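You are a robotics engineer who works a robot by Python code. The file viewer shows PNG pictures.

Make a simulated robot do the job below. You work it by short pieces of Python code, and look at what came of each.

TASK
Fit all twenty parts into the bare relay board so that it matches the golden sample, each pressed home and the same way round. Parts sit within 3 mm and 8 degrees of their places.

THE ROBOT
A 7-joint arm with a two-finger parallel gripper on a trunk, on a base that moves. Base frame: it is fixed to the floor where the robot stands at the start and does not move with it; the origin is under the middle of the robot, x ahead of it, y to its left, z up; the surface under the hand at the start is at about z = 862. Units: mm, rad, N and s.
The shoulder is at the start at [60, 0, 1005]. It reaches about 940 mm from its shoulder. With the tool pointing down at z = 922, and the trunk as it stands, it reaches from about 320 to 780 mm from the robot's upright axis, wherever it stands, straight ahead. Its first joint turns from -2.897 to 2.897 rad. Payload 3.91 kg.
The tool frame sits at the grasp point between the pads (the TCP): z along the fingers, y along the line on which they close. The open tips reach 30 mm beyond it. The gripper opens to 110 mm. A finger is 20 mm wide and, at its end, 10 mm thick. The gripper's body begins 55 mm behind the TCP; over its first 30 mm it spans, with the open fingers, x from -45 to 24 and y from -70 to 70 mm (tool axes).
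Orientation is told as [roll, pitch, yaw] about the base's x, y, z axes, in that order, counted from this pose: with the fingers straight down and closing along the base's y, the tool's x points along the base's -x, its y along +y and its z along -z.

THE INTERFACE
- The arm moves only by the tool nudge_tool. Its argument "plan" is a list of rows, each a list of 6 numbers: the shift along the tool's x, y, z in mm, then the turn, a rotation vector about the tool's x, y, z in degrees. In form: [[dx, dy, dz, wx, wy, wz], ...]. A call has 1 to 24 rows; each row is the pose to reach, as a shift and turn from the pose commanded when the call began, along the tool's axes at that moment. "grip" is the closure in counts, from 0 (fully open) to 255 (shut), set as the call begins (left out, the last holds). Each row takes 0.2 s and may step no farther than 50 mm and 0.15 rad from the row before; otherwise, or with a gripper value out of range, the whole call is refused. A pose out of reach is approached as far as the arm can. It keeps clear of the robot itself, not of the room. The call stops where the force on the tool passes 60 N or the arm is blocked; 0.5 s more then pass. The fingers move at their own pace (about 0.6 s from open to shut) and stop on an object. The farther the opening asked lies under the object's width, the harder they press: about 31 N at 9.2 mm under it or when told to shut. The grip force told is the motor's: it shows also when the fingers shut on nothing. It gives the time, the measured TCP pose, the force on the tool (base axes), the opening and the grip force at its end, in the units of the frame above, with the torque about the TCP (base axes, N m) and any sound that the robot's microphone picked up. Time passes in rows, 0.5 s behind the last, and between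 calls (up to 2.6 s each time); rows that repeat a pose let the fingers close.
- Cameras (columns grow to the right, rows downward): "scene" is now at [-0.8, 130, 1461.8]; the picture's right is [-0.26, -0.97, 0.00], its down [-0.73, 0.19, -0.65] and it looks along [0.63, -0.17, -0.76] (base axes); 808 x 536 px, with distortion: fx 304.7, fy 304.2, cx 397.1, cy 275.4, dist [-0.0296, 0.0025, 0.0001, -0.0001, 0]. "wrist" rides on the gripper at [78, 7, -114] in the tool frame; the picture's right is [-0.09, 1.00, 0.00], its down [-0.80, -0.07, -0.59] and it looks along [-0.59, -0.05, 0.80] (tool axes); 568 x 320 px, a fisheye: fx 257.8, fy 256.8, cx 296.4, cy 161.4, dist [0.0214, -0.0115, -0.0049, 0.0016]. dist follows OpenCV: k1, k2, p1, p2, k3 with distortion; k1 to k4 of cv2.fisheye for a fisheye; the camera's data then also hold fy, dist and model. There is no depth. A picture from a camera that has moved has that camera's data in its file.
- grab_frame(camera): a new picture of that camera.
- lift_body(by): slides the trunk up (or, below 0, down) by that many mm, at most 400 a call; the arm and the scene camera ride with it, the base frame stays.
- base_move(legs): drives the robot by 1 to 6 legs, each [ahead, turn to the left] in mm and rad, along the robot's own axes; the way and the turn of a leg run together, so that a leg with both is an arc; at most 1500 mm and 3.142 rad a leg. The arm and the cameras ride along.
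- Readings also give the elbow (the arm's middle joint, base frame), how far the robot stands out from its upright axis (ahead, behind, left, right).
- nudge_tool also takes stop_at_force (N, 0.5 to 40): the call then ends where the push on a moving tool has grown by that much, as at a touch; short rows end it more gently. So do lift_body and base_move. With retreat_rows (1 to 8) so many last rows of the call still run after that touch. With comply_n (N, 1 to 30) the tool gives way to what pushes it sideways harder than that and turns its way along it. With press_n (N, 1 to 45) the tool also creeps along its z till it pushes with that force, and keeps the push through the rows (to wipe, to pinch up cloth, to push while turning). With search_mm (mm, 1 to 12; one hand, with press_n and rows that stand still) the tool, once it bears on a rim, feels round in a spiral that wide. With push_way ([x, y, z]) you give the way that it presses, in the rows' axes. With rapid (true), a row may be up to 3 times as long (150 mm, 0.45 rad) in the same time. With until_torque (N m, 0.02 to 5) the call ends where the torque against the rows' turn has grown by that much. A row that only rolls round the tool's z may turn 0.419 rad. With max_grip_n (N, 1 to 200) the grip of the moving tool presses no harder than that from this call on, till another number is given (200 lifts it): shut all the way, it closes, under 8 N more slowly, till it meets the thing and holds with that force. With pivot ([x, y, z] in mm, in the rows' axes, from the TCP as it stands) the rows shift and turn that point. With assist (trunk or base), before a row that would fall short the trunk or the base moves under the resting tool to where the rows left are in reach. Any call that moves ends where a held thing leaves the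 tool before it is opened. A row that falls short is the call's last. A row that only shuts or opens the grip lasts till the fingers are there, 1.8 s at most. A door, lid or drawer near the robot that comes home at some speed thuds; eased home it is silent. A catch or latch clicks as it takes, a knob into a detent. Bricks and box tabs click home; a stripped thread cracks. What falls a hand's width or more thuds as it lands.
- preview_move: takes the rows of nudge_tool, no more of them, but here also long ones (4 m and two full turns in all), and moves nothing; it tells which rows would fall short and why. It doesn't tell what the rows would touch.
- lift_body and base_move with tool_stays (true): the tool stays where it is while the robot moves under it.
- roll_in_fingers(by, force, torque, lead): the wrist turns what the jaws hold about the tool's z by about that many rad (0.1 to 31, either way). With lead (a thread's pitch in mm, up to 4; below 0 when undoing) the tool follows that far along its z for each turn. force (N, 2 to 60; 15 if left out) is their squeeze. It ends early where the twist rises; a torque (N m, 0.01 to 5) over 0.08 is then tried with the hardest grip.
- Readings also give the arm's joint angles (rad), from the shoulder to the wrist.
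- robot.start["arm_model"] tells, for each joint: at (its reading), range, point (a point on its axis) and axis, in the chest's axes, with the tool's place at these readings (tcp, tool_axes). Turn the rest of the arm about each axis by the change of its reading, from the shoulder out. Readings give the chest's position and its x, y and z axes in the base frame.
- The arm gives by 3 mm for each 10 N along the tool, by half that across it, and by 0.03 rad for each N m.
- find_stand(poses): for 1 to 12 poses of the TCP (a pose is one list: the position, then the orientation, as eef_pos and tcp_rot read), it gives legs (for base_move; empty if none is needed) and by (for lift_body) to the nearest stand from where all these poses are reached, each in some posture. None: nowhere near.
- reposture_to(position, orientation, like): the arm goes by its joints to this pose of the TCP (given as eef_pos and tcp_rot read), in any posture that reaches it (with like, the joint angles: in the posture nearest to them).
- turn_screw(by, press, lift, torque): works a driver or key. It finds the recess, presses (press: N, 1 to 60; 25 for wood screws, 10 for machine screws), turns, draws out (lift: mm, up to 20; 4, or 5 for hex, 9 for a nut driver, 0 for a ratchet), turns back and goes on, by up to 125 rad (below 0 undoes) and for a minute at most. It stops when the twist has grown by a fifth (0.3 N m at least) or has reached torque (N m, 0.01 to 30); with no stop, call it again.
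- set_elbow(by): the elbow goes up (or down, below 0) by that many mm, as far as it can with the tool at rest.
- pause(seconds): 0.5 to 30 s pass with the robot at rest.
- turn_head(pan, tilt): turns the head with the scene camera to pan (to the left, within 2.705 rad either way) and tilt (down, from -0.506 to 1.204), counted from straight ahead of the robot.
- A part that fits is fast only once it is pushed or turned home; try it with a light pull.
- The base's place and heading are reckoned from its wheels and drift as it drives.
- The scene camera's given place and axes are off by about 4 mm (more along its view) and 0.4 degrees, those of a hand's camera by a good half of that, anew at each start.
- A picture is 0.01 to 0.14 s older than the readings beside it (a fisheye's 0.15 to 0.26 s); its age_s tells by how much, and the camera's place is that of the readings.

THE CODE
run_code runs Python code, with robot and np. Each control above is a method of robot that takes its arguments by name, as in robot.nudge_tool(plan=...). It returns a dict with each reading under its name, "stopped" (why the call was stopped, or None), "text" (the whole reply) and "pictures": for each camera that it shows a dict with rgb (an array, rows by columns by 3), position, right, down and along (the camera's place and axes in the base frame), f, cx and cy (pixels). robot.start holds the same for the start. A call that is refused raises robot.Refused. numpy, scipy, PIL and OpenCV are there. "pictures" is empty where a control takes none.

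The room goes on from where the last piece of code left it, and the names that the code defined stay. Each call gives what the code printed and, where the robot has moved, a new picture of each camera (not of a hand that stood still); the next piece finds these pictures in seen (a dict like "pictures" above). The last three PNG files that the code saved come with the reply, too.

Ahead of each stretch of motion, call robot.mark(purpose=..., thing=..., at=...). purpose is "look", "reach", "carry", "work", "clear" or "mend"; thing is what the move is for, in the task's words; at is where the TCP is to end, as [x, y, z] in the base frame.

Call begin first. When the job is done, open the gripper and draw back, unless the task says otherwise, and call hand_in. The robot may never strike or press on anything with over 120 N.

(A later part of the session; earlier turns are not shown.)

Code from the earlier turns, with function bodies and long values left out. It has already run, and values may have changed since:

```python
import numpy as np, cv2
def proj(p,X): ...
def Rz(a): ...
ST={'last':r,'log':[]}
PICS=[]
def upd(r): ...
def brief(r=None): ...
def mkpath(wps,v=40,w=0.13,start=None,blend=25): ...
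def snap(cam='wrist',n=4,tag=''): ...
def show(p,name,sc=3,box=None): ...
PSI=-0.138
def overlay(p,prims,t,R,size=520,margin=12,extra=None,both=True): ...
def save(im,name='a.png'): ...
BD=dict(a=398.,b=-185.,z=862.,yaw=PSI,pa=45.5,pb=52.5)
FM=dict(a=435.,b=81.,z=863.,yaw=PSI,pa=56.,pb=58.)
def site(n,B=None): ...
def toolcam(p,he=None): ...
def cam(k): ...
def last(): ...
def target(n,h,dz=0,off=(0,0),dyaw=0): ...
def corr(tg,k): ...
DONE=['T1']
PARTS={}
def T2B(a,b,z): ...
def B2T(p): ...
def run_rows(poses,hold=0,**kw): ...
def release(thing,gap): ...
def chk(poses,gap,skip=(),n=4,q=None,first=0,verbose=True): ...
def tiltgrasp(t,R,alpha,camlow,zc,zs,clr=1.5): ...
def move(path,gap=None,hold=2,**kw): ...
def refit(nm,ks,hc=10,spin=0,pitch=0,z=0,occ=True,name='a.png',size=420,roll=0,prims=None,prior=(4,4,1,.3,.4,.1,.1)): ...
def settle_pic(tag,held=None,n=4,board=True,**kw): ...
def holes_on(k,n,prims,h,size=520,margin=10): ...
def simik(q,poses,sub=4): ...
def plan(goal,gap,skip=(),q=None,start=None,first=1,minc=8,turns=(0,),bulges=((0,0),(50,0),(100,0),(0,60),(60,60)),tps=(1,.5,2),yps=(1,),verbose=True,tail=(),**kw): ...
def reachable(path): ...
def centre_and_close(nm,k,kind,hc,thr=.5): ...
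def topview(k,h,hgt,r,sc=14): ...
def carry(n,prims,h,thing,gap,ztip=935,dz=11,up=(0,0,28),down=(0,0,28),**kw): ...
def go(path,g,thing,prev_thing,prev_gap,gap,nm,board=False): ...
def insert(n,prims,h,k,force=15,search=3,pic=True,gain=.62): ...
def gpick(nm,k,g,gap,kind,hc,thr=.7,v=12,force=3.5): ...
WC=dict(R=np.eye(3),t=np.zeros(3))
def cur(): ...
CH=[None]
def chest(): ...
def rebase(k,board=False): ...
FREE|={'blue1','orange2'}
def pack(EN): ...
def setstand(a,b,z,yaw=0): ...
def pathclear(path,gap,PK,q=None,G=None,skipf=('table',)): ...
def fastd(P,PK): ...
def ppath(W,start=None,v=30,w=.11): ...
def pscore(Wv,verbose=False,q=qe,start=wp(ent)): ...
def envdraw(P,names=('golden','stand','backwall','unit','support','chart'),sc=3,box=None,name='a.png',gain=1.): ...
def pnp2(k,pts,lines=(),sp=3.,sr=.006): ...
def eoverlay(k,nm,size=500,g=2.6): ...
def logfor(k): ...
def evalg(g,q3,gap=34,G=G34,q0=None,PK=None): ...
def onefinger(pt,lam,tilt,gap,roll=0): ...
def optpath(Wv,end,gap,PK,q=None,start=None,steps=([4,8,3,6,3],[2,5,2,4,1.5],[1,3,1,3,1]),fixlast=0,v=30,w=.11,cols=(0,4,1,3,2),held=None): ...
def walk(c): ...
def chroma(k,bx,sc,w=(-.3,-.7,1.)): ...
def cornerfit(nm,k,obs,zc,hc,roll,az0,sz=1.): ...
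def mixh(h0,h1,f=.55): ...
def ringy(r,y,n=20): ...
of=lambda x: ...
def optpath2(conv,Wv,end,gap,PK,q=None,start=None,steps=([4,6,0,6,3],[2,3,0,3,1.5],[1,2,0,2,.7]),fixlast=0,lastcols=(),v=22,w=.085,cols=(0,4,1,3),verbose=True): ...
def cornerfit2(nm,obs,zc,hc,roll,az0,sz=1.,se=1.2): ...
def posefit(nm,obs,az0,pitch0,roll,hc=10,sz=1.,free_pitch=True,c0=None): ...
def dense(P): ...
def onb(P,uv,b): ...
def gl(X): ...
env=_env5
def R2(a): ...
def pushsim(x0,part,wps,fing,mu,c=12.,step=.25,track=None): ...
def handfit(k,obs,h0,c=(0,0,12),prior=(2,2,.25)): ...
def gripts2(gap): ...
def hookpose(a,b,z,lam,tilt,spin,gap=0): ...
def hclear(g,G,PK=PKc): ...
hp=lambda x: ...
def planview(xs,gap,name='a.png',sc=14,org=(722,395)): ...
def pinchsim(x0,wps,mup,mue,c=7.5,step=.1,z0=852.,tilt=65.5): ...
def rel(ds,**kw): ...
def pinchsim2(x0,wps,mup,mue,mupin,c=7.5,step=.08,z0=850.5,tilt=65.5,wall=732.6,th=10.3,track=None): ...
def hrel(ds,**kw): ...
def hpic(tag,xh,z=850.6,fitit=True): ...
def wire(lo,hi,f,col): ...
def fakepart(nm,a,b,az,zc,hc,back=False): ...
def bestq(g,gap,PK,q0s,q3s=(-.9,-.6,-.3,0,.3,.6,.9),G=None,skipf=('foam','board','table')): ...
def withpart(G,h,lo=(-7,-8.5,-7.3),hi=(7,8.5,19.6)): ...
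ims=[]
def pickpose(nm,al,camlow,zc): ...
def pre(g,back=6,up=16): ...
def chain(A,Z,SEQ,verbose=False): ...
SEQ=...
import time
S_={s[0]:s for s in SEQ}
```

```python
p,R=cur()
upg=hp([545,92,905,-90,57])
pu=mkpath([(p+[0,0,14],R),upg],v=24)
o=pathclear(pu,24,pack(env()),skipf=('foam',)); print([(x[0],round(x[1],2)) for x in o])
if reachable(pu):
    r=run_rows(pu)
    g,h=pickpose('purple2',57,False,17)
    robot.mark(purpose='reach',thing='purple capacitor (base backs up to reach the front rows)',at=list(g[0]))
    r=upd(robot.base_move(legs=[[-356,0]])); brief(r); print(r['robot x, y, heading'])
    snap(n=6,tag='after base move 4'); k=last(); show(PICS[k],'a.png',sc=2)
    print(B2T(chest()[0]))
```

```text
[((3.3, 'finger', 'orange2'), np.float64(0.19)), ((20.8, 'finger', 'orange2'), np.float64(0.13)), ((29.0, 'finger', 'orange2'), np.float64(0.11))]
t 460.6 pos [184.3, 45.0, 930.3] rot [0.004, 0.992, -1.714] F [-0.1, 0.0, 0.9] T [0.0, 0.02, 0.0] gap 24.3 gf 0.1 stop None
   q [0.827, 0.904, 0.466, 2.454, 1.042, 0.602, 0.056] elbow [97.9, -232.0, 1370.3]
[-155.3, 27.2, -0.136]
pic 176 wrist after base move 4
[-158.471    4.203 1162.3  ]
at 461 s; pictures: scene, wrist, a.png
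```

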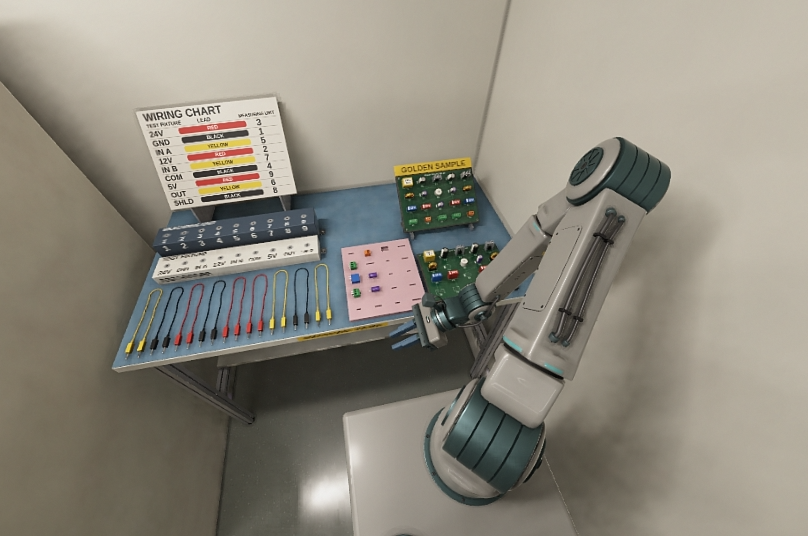

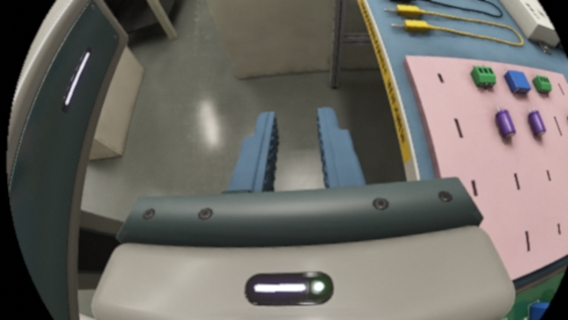

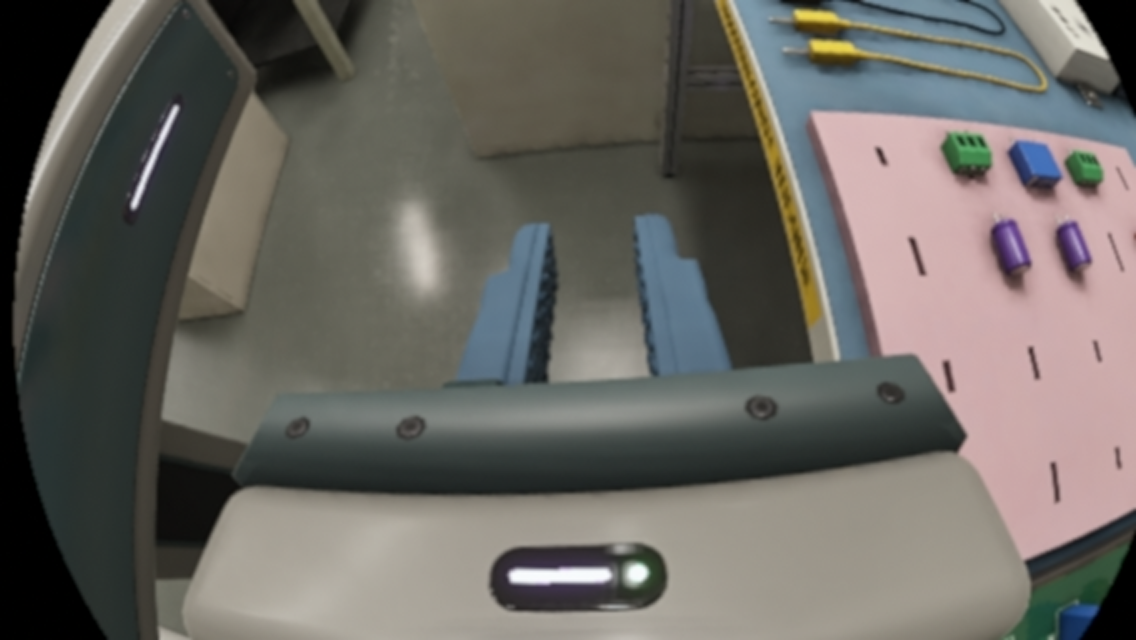

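```python
WCsave=dict(R=WC['R'].copy(),t=WC['t'].copy())
P=cam(176)
for nm in ('green1','blue1','green2','purple2','purple3'):
    Q=PARTS[nm]; print(nm,proj(P,(Q['t']+Q['R']@[0,0,11])[None])[0].round(1))
rebase(176)
save(np.hstack([overlay(cam(176),PARTS[nm]['prims'],PARTS[nm]['t'],PARTS[nm]['R'],size=300,margin=8,both=False) for nm in('green1','blue1','green2','purple2','purple3')]),'a.png')
```

```text
green1 [485.  77.]
blue1 [517.4  80.4]
green2 [543.   84.3]
purple2 [505.5 121.5]
purple3 [536.5 121.2]
pnp 176 6 [1.132 1.787 0.566] [ 1.611  0.161 -3.651] rms 0.06 | slots 6 
pnp 176 6 [0.067 0.208 0.333] [ 0.557 -0.329 -0.563] rms 0.06 | slots 6 
W -0.08 [2.345 0.884 0.   ] chest [-157.83     7.356 1162.3  ]
at 461 s; pictures: a.png
```

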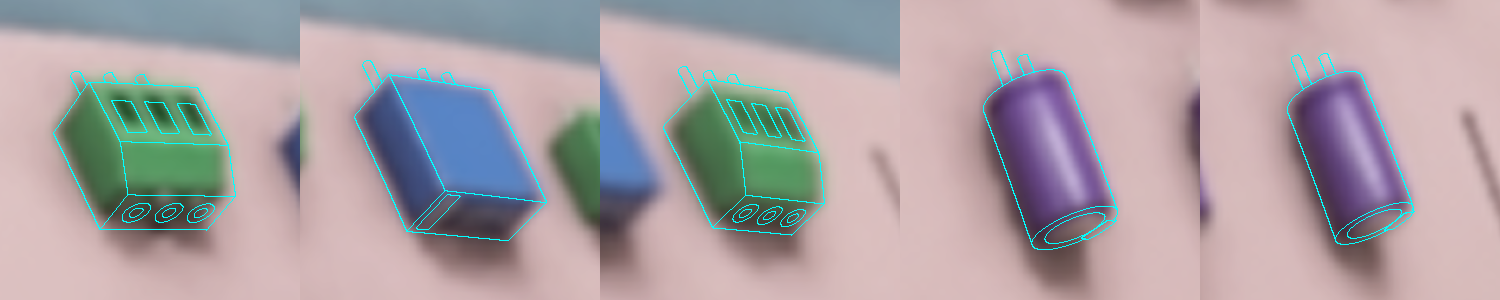

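```python
g,h=pickpose('purple2',57,False,17)
path=plan(pre(g,6,14),24,('purple2',),up=(20,0,4),down=(0,0,14),ztip=912,tail=[g],bulges=((0,0),),first=0)
if plan.c>3 and chk.mar>.03 and reachable(path):
    robot.mark(purpose='reach',thing='purple capacitor for C3',at=list(g[0]))
    move(path); k=settle_pic('purple2 pre',board=True,n=6)
    Q=PARTS['purple2']; save(overlay(cam(k),Q['prims'],Q['t'],Q['R'],size=500,margin=7),'a.png')
```

```text
plan: turn 0 bulge (0, 0) tp 0.5 yp 1 score 1.4
clear 7 rows [(15.5, 'finger', 'foam', 6), (23.0, 'finger', 'purple3', 6), (27.8, 'finger', 'table', 6), (32.4, 'body', 'foam', 6)] arm [(69.3, 'arm', 'L1', 6)] 
   q end [0.498 1.06  0.38  1.797 0.87  0.858 0.544] min margin 0.16 (j4) elbow [ 192. -176. 1318.] max dq 0.13
t 462.6 pos [388.0, 26.5, 902.8] rot [-0.003, 0.994, -1.705] F [0.2, 0.05, -0.45] T [-0.01, 0.02, 0.01] gap 24.3 gf 0.0 stop None
   q [0.492, 1.058, 0.375, 1.801, 0.878, 0.857, 0.539] elbow [193.9, -175.8, 1317.5]
   >> joints allow a turn about the tool's z of: [2.618, -5.061]
pic 177 wrist purple2 pre
pnp 177 5 [-1.339  0.514  0.214] [-0.178  0.018  1.401] rms 0.09 | slots 5
at 463 s; pictures: scene, wrist, a.png
```

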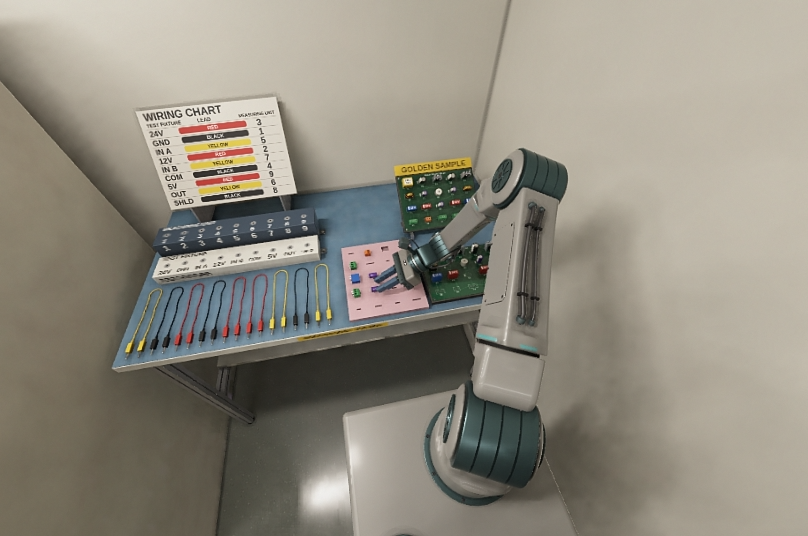

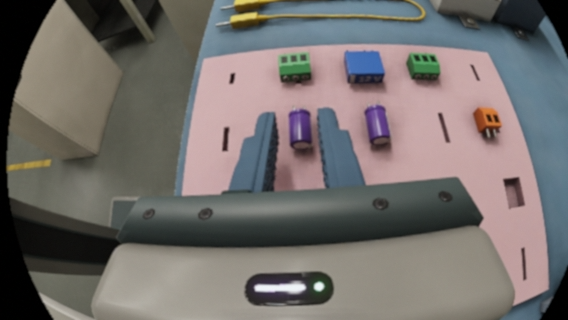

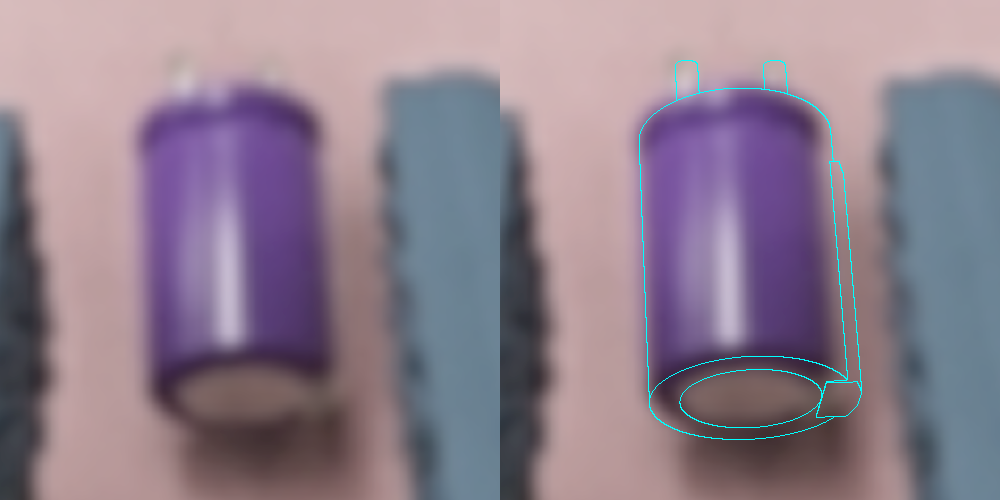

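```python
def cappick(nm,k,g):
    Q=PARTS[nm]
    r=move(mkpath([corr(g,k)],v=10),hold=2,stop_at_force=3.5)
    k=settle_pic(nm+' open',board=False,n=8); im=overlay(cam(k),Q['prims'],Q['t'],Q['R'],size=400,margin=7)
    if r['stopped']: save(im,'a.png'); print('STOPPED'); return None
    h0=centre_and_close(nm,k,'cyl',12,1.0); r=upd(robot.pause(seconds=.5)) if abs(ST['last']['finger_gap']-14.4)>1.5 else None
    kc=last(); save(np.hstack([im,overlay(toolcam(PICS[kc]),Q['prims'],*h0,size=400,margin=7)]),'a.png'); print(h0[0]); FREE.discard(nm)
    return h0,kc
o=cappick('purple2',177,g)
if o: 
    h0,kc=o; save(topview(kc,h0,24,8),'b.png')
```

```text
t 463.9 pos [391.5, 28.6, 888.0] rot [-0.001, 0.992, -1.702] F [-0.28, 0.25, 0.11] T [0.0, 0.0, 0.0] gap 24.3 gf 0.1 stop None
   q [0.483, 1.093, 0.374, 1.78, 0.881, 0.843, 0.527] elbow [195.2, -173.9, 1305.3]
   >> joints allow a turn about the tool's z of: [2.618, -5.061]
pic 178 wrist purple2 open
pnp 178 5 [-2.683  1.403  0.402] [ 0.898  0.261 -0.544] rms 0.11 | slots 5 
  off centre -0.33
  closed: gap 14.7 F [0.12, 0.23, 0.09]
pic 179 wrist purple2 closed
[ 5.023  0.    41.568]
at 465 s; pictures: scene, wrist, a.png, b.png
```

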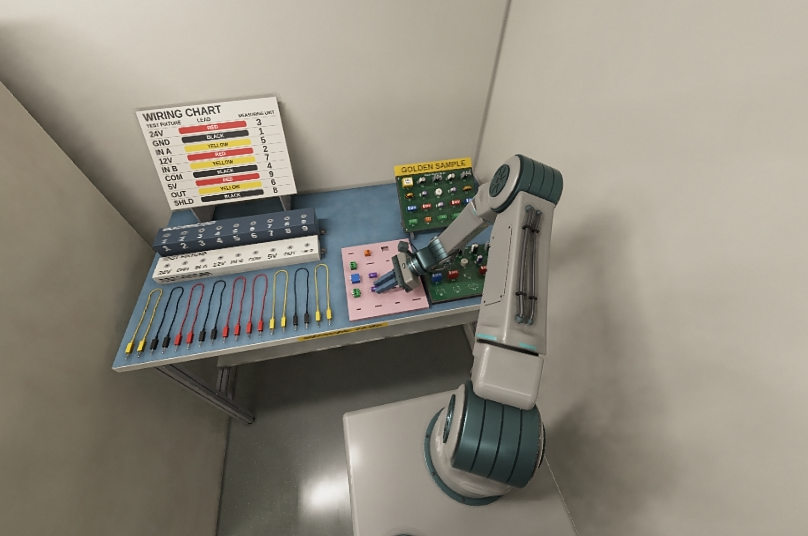

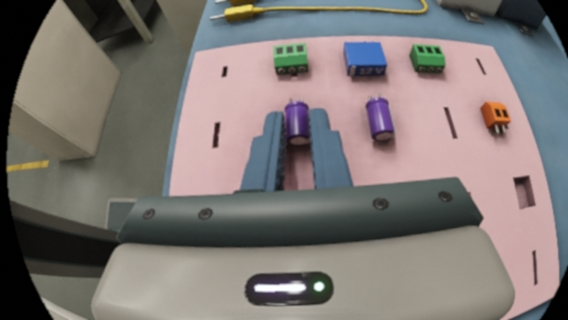

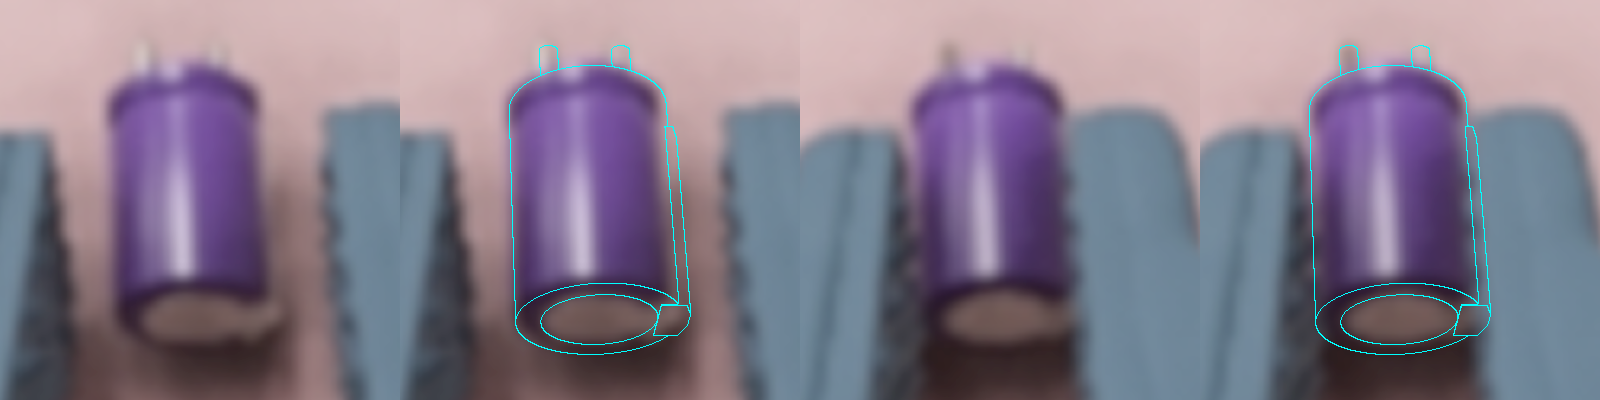

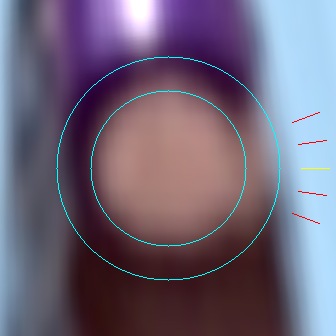

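```python
pr=PARTS['purple2']['prims']; h=h0
print('spin in hand (y-axis tilt) %.1f'%np.rad2deg(np.arcsin(np.hypot(h[1][0,1],h[1][2,1]))))
k=carry('C3',pr,h,'purple capacitor',14.7,bulges=((0,0),(50,0)))
if k:
    im=holes_on(k,'C3',pr,h,size=520); save(im,'a.png')
    tv=topview(k,h,24,8); save(tv,'b.png')
```

```text
spin in hand (y-axis tilt) 8.7
seated clearance [(7.0, 'finger', 'board'), (11.9, 'finger', 'K2'), (17.0, 'finger', 'L1')]
plan: turn 0 bulge (0, 0) tp 1 yp 1 score 4.0
clear 19 rows [(18.0, 'finger', 'K2', 18), (18.0, 'finger', 'board', 18), (20.4, 'finger', 'L1', 18), (22.5, 'finger', 'B1', 18)] arm [(108.3, 'arm', 'L1', 1)] 
   q end [ 0.66   0.793  0.329  2.092 -0.458 -0.217 -0.159] min margin 0.47 (j4) elbow [ 119. -183. 1404.] max dq 0.16
t 469.1 pos [383.3, -189.8, 916.6] rot [-0.004, -0.578, 0.017] F [0.01, -0.16, -0.21] T [0.0, -0.02, 0.03] gap 14.7 gf 31.4 stop None
   q [0.665, 0.791, 0.335, 2.096, -0.449, -0.216, -0.176] elbow [119.3, -184.8, 1406.7]
   >> joints allow a turn about the tool's z of: [5.585, -4.712]
pic 180 wrist C3 over holes
pnp 180 12 [-2.081 -1.152  0.153] [ 2.066 -2.402  3.105] rms 0.48 | slots 9 C3(-0.4,-0.1) C5(0.1,0.0) K4(-0.1,0.0)
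C3 base at [-1.252  0.451 12.673] pin tips [-1.227  0.445  5.073] rot deg [-0.047 -0.186  0.491]
at 469 s; pictures: scene, wrist, a.png, b.png
```

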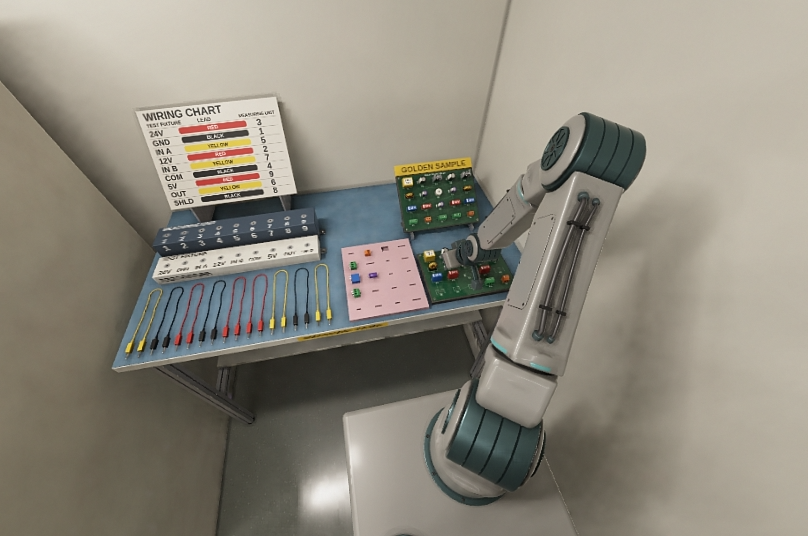

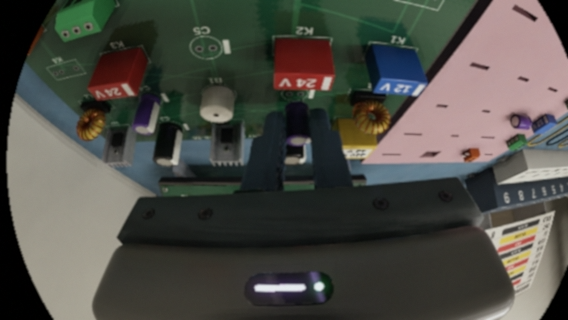

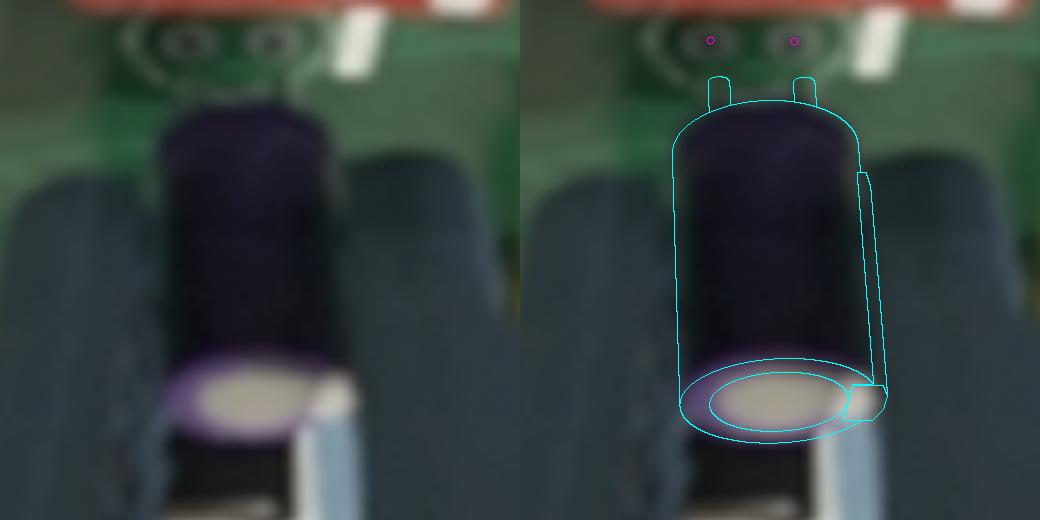

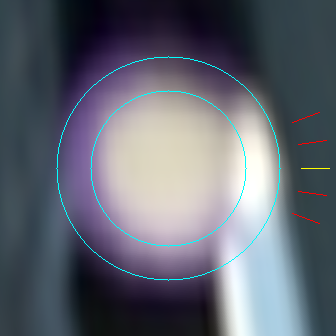

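```python
ok,h,kk=insert('C3',pr,h,k)
print(ok)
if ok: DONE.append('C3')
```

```text
C3 base at [-1.252  0.451 12.673] pin tips [-1.227  0.445  5.073] rot deg [-0.047 -0.186  0.491]
  lowered: [1.1, 0.3, 0.6] stopped in row 7: 
pic 181 wrist C3 touch
C3 base at [-0.017 -0.334  6.764] pin tips [-0.01  -0.338 -0.836] rot deg [-0.032 -0.055  0.005]
  press 3.4 s F [-0.74, 0.0, 7.46] gap 14.7 ['the tool went since the first touch: [-0.5, 0.1, -4.8]', 'heard: snap'] stopped in row 5: it sank and bears again, or is held from two sides; the commanded pose is now the measured one
pic 182 wrist C3 pressed
C3 base at [ 0.332 -0.328  0.978] pin tips [ 0.518 -0.322 -6.62 ] rot deg [ 0.05  -1.404 -0.368]
True
at 475 s; pictures: scene, wrist, a.png
```

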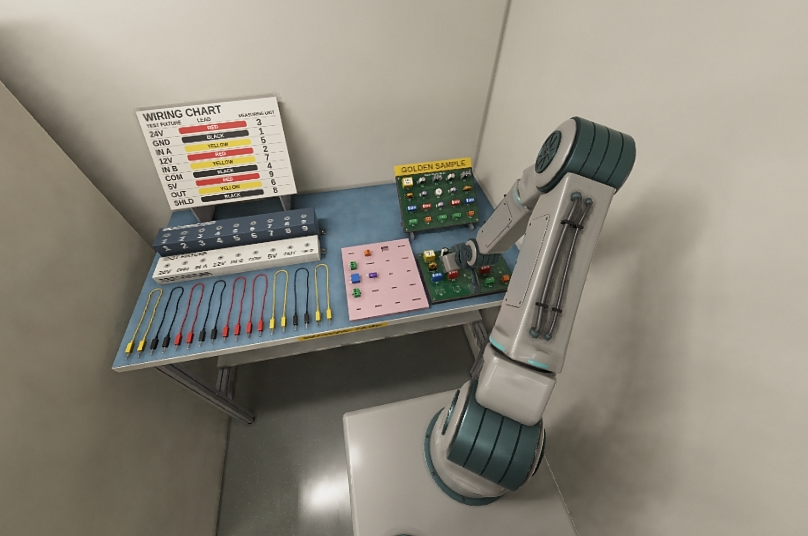

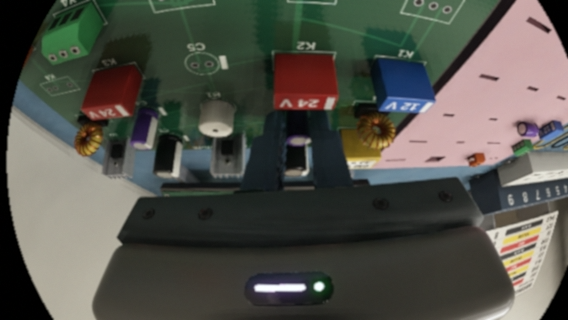

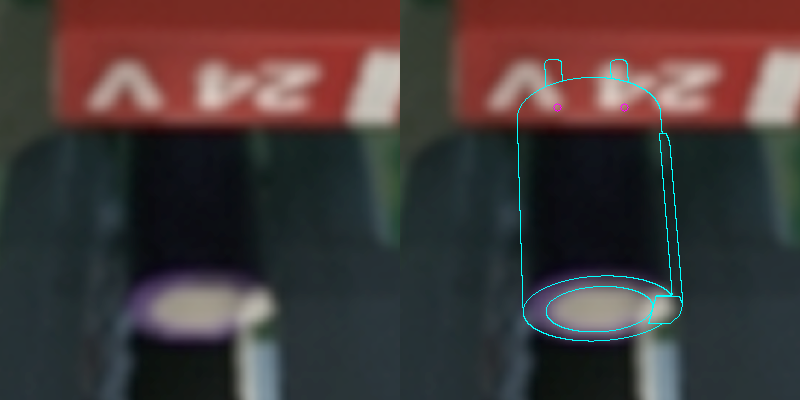

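```python
g,h_=pickpose('purple3',57,False,17)
path=plan(pre(g,6,14),24,('purple3','C3'),up=(0,0,30),down=(0,0,14),ztip=925,tail=[g],bulges=((0,0),(50,0)))
k=go(path,g,'purple capacitor for C5','purple capacitor C3',24,24,'purple3')
if k:
    Q=PARTS['purple3']; save(overlay(cam(k),Q['prims'],Q['t'],Q['R'],size=500,margin=7),'a.png')
```

```text
plan: turn 0 bulge (0, 0) tp 1 yp 1 score 3.9
clear 18 rows [(12.0, 'finger', 'L1', 1), (15.5, 'finger', 'foam', 17), (27.8, 'finger', 'table', 17), (32.3, 'finger', 'C1', 1)] arm [(64.2, 'arm', 'L1', 17)] 
   q end [0.386 1.102 0.286 1.598 0.901 0.974 0.627] min margin 0.46 (j4) elbow [ 217. -149. 1302.] max dq 0.16
released: gap 24.2 F [0.0, 0.1, -0.1] []
t 479.7 pos [441.4, 15.8, 901.1] rot [-0.005, 0.997, -1.712] F [0.33, -0.48, -0.45] T [0.02, 0.01, 0.01] gap 24.2 gf 0.0 stop None
   q [0.379, 1.108, 0.276, 1.592, 0.908, 0.983, 0.625] elbow [217.5, -149.0, 1302.4]
   >> joints allow a turn about the tool's z of: [2.443, -4.887]
pic 183 wrist purple3 pre
pnp 183 4 [-0.72   1.707  0.839] [0.98  1.024 0.72 ] rms 0.20 | slots 4
at 480 s; pictures: scene, wrist, a.png
```

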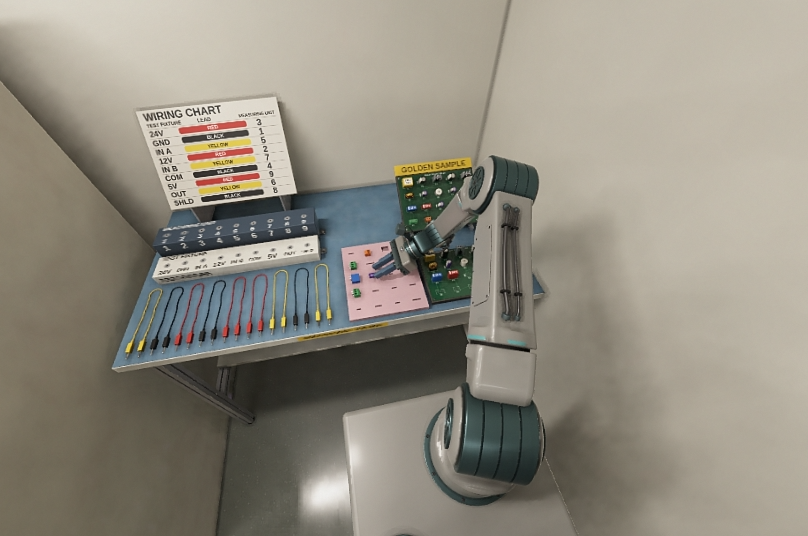

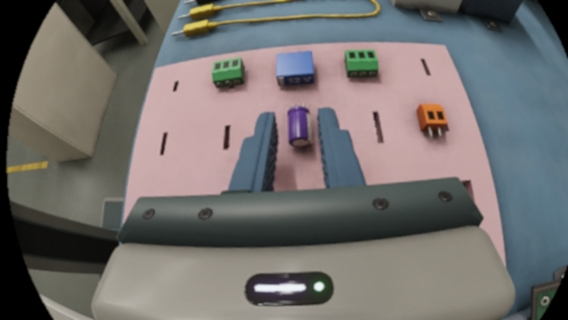

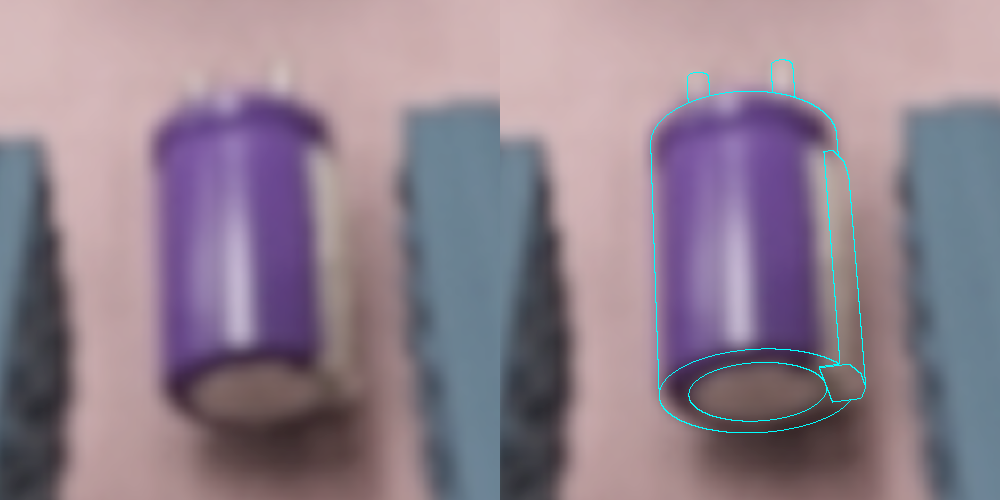

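```python
o=cappick('purple3',183,g)
if o and abs(ST['last']['finger_gap']-14.6)<1:
    h,kc=o; pr=PARTS['purple3']['prims']
    k=carry('C5',pr,h,'purple capacitor',14.7,bulges=((0,0),(50,0)))
    if k:
        save(holes_on(k,'C5',pr,h,size=520),'b.png'); save(topview(k,h,24,8),'c.png')
```

```text
t 480.9 pos [441.6, 22.9, 887.8] rot [0.013, 0.996, -1.7] F [0.0, 0.07, 0.13] T [-0.01, -0.02, -0.01] gap 24.2 gf 0.0 stop None
   q [0.374, 1.133, 0.281, 1.59, 0.916, 0.956, 0.599] elbow [220.2, -146.0, 1292.0]
   >> joints allow a turn about the tool's z of: [2.443, -4.887]
pic 184 wrist purple3 open
pnp 184 5 [-1.002  0.698  0.554] [0.408 0.595 1.888] rms 0.18 | slots 5 
  off centre 1.18
  closed: gap 14.6 F [0.16, -0.06, 0.01]
pic 185 wrist purple3 closed
[ 4.549  0.    41.06 ]
seated clearance [(6.3, 'finger', 'board'), (14.7, 'finger', 'K2'), (18.9, 'finger', 'K3')]
plan: turn 0 bulge (0, 0) tp 1 yp 1 score 3.7
clear 17 rows [(17.3, 'finger', 'board', 16), (19.1, 'finger', 'K2', 16), (19.9, 'finger', 'K3', 16), (27.5, 'finger', 'X4', 16)] arm [(115.4, 'arm', 'L1', 1)] 
   q end [ 0.614  0.736  0.169  2.203 -0.31  -0.338 -0.081] min margin 0.36 (j4) elbow [ 115. -169. 1419.] max dq 0.18
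t 486.3 pos [332.2, -230.9, 916.2] rot [-0.005, -0.57, -0.255] F [-0.26, -0.04, 0.17] T [-0.04, 0.02, 0.0] gap 14.6 gf 31.2 stop None
   q [0.613, 0.733, 0.169, 2.204, -0.29, -0.333, -0.098] elbow [111.9, -169.3, 1419.4]
   >> joints allow a turn about the tool's z of: [5.411, -4.887]
pic 186 wrist C5 over holes
pnp 186 12 [-2.471 -0.603 -0.409] [ 0.861 -1.348  1.804] rms 0.18 | slots 7 C5(0.1,-0.5) K4(-0.1,0.0) X1(0.0,0.1) X2(0.0,0.0) X3(0.0,0.0)
C5 base at [-1.62  -0.09  12.223] pin tips [-1.642 -0.111  4.623] rot deg [-0.156  0.166  0.04 ]
at 486 s; pictures: scene, wrist, a.png, b.png, c.png
```

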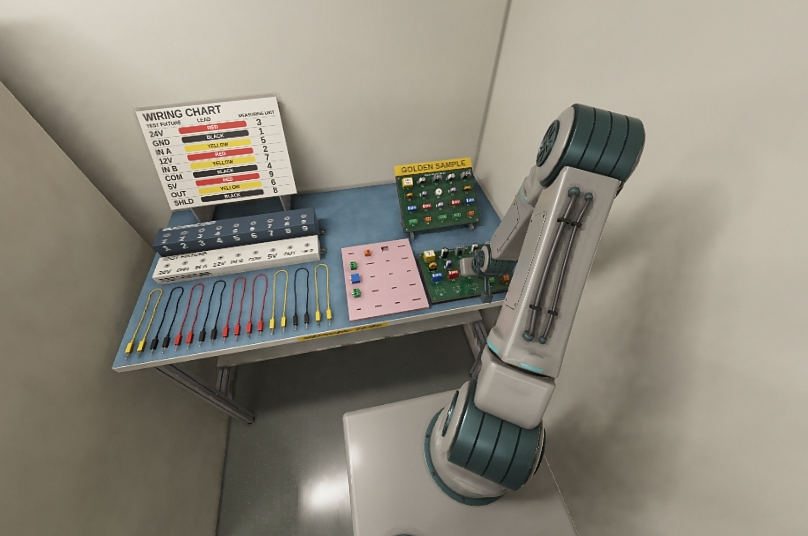

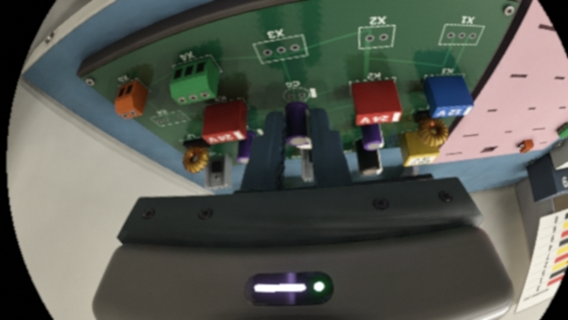

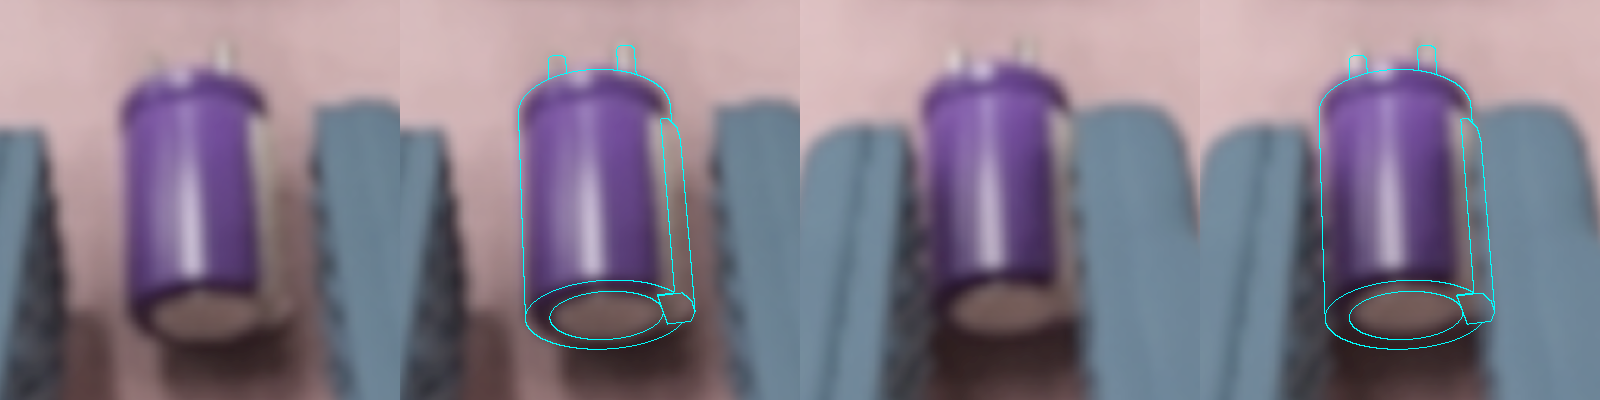

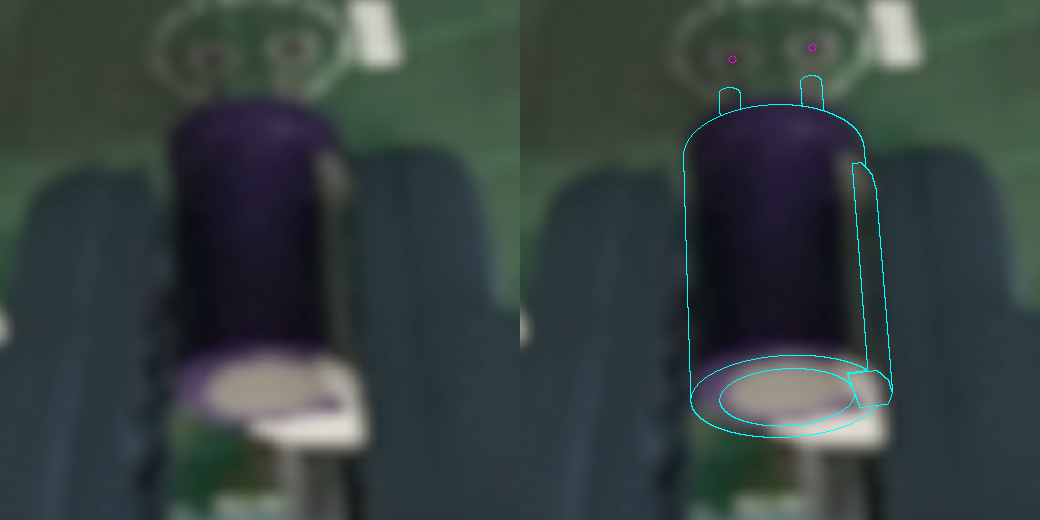

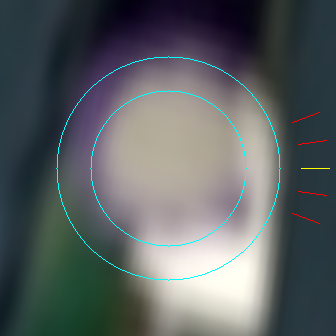

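```python
ok,h,kk=insert('C5',pr,h,k)
print(ok)
if ok: DONE.append('C5')
```

```text
C5 base at [-1.62  -0.09  12.223] pin tips [-1.642 -0.111  4.623] rot deg [-0.156  0.166  0.04 ]
  lowered: [0.7, 0.3, -0.2] stopped in row 5: 
pic 187 wrist C5 touch
C5 base at [0.339 0.782 9.396] pin tips [0.327 0.827 1.796] rot deg [ 0.339  0.094 -0.1  ]
  touch height moves the part along the view by 3.7
C5 base at [3.333 0.301 7.3  ] pin tips [ 3.321  0.346 -0.3  ] rot deg [ 0.339  0.094 -0.1  ]
  shifted
  press 13.8 s F [-0.82, 0.84, 7.89] gap 14.6 ['the tool went since the first touch: [4.2, -1.5, -8.2]', 'heard: snap'] stopped in row 5: it sank and bears again, or is held from two sides; the commanded pose is now the measured one
pic 188 wrist C5 pressed
C5 base at [ 5.308 -0.845 -0.939] pin tips [ 5.832 -0.689 -8.519] rot deg [ 1.249 -3.926 -2.249]
True
at 502 s; pictures: scene, wrist, a.png
```

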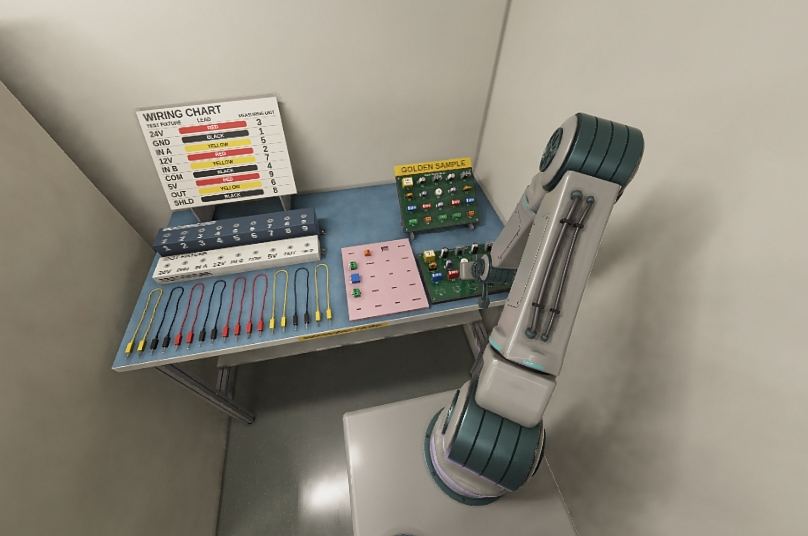

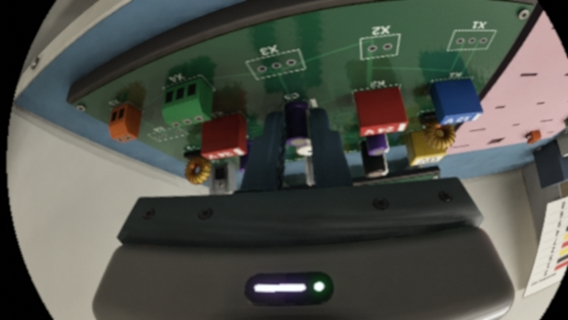

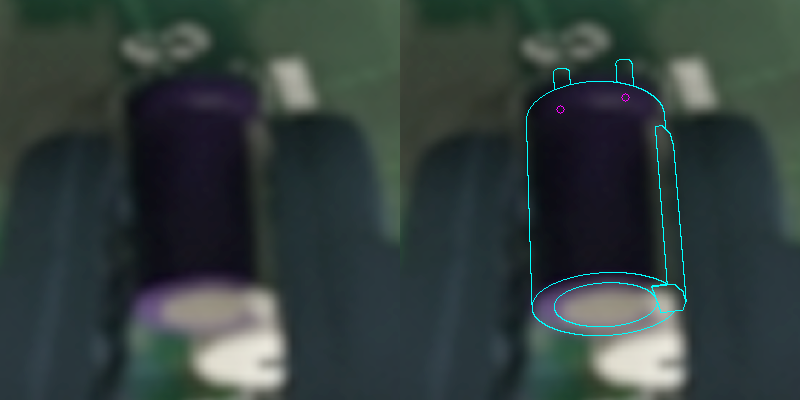

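```python
brief()
release('purple capacitor C5',32)
r=upd(robot.pause(seconds=.5))
k=settle_pic('C5 released',n=10)
def seated(k,n,prims,size=420,g=1.6):
    P=dict(cam(k)); P['rgb']=np.clip((P['rgb']/255.)**.75*255*g*.75,0,255).astype(np.uint8)
    return overlay(P,prims,site(n),Rz(BD['yaw']),size=size,margin=8)
save(np.vstack([seated(k,'C5',pr),seated(k,'C3',pr)]),'a.png')
```

```text
t 502.4 pos [332.0, -233.1, 903.2] rot [0.045, -0.637, -0.327] F [-0.82, 0.84, 7.89] T [-0.06, 0.0, -0.03] gap 14.6 gf 31.6 stop stopped in row 5: it sank and bears again, or is held from two sides; the commanded pose is now the measured one
   q [0.641, 0.784, 0.182, 2.218, -0.29, -0.456, -0.079] elbow [117.5, -181.8, 1406.0]
   >> joints allow a turn about the tool's z of: [5.411, -4.887]
   >> the tool went since the first touch: [4.2, -1.5, -8.2]
   >> heard: snap
   >> stopped in row 5: it sank and bears again, or is held from two sides; the commanded pose is now the measured one
released: gap 31.4 F [0.8, -0.1, -0.1] []
pic 189 wrist C5 released
pnp 189 9 [-0.976  0.991 -0.128] [-0.001 -0.994  3.372] rms 0.28 | slots 5 K4(-0.3,-0.3) X1(0.1,0.0) X2(0.0,0.0) X3(0.0,0.1)
at 504 s; pictures: scene, wrist, a.png
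```

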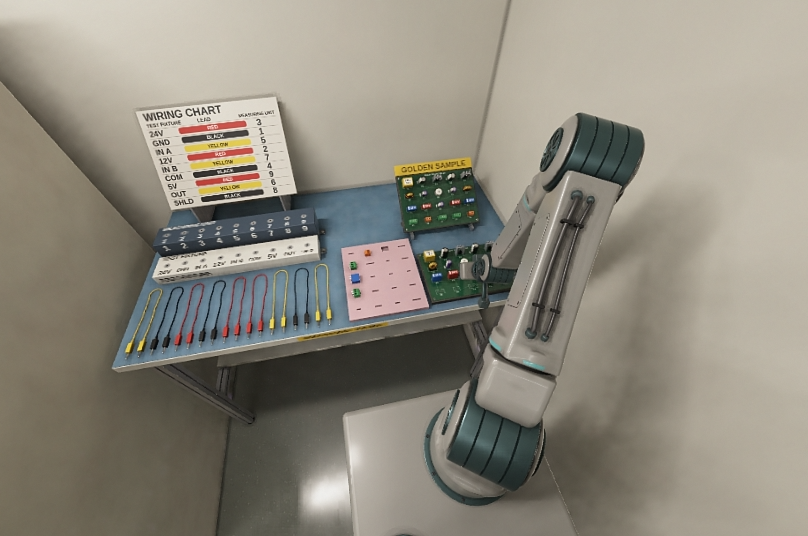

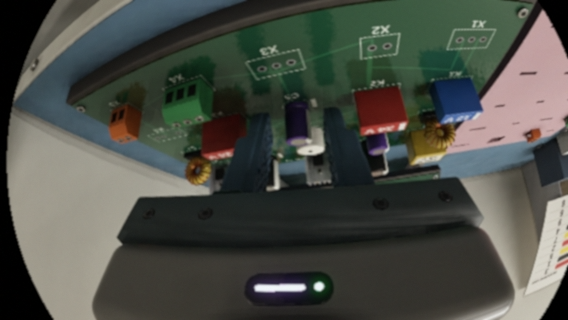

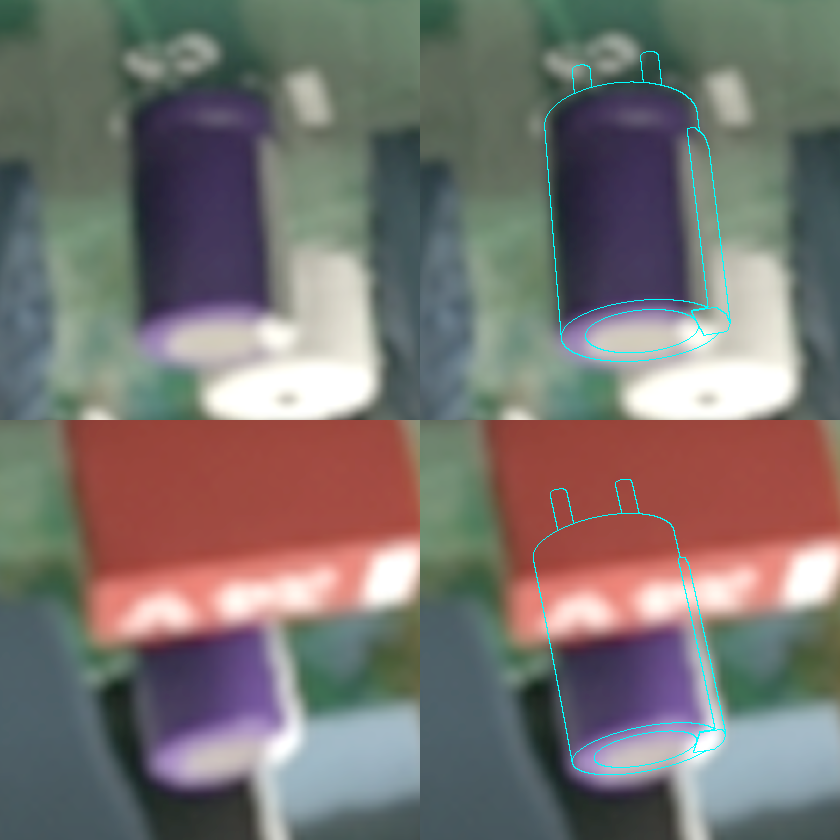

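```python
g,h_=pickpose('green1',57,False,15)
path=plan(pre(g,6,14),32,('green1','C5'),up=(0,0,30),down=(0,0,14),ztip=925,tail=[g],bulges=((0,0),(50,0)),first=0)
if plan.c>3 and chk.mar>.03 and reachable(path):
    robot.mark(purpose='reach',thing='green terminal block for X3',at=list(g[0]))
    move(path); k=settle_pic('green1 pre',board=False,n=6)
    old=dict(PARTS['green1']); refit('green1',[k],hc=10,name='a.png')
```

```text
plan: turn 0 bulge (0, 0) tp 1 yp 1 score 3.7
clear 17 rows [(14.0, 'finger', 'K2', 0), (14.7, 'finger', 'K3', 0), (14.7, 'finger', 'blue1', 16), (15.5, 'finger', 'foam', 16)] arm [(72.3, 'arm', 'L1', 16)] 
   q end [0.29  1.028 0.26  1.812 1.066 0.894 0.459] min margin 0.34 (j4) elbow [ 221. -115. 1327.] max dq 0.17
t 507.9 pos [395.7, 82.1, 901.2] rot [-0.007, 0.994, -1.674] F [0.42, 0.49, -0.91] T [0.02, -0.01, 0.01] gap 31.4 gf 0.2 stop None
   q [0.278, 1.033, 0.246, 1.803, 1.072, 0.902, 0.461] elbow [222.1, -111.8, 1324.9]
   >> joints allow a turn about the tool's z of: [2.618, -5.061]
pic 190 wrist green1 pre
too few features
green1 moved [0.982 1.704 0.   ] az 0.3 spin 0.0 pitch 0.0 roll 0.0 sd [0.4 0.  0.  0. ] cost 78 | c [381.4 168.3 869.2] az -87.4 y axis up 0.0 front up
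at 508 s; pictures: scene, wrist, a.png
```

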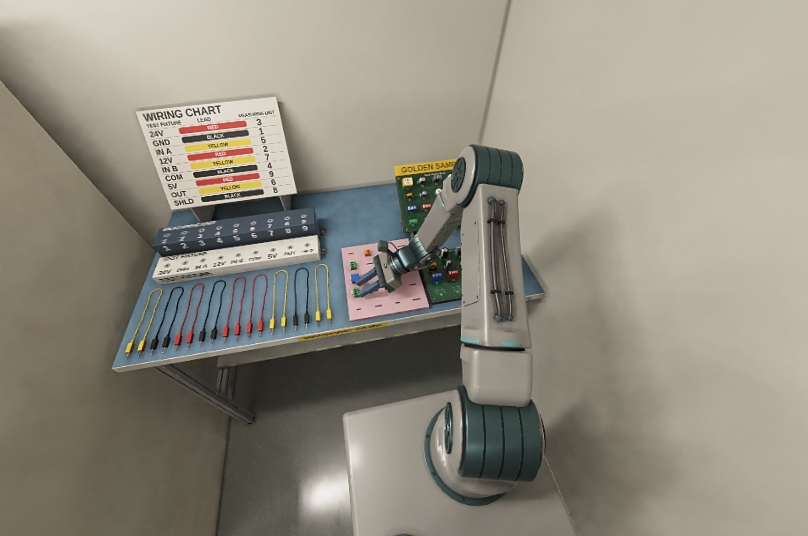

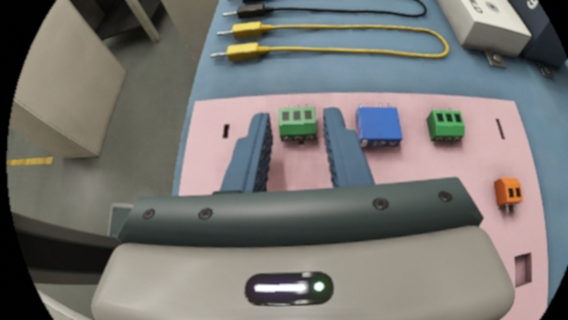

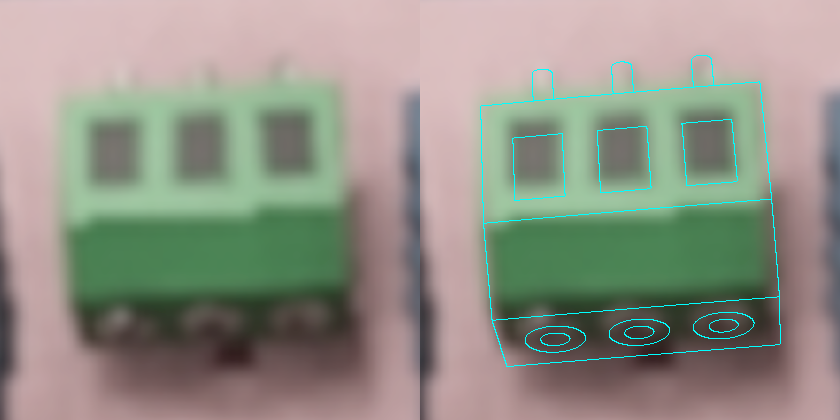

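```python
Q=PARTS['green1']; Q['t']=Q['t']+Rz(PSI)@[-.4,.6,0]
g,h_=pickpose('green1',57,False,15)
h=gpick('green1',190,g,None,'box',10,thr=1.3,v=10)
if h is not None:
    FREE.discard('green1'); pr=Q['prims']; kc=last(); print(h[0],h_[0])
    save(overlay(toolcam(PICS[kc]),pr,*h,size=560,margin=7),'b.png')
```

```text
t 509.1 pos [396.4, 90.2, 889.6] rot [-0.01, 0.992, -1.674] F [-0.25, 0.04, 0.31] T [0.03, 0.02, -0.03] gap 31.4 gf 0.1 stop None
   q [0.269, 1.061, 0.255, 1.796, 1.086, 0.88, 0.443] elbow [227.0, -110.6, 1317.4]
   >> joints allow a turn about the tool's z of: [2.618, -5.061]
pic 191 wrist green1 open
too few features
green1 moved [ 1.256 -1.327  0.   ] az -0.4 spin 0.0 pitch 0.0 roll 0.0 sd [0.3 0.  0.  0. ] cost 73 | c [382.4 167.7 869.2] az -87.8 y axis up 0.0 front up
  off centre 0.91
  closed: gap 23.7 F [0.16, -0.05, -0.03]
pic 192 wrist green1 closed
in hand: dx 0.39 dz -0.60 pitch 0.8 spin -1.8 sd [0.18 0.31] [0.78  0.412] cost 55 t [ 1.586  0.    38.217]
[ 1.332  0.    38.556] [ 2.698 -0.    39.639]
at 510 s; pictures: scene, wrist, a.png, b.png
```

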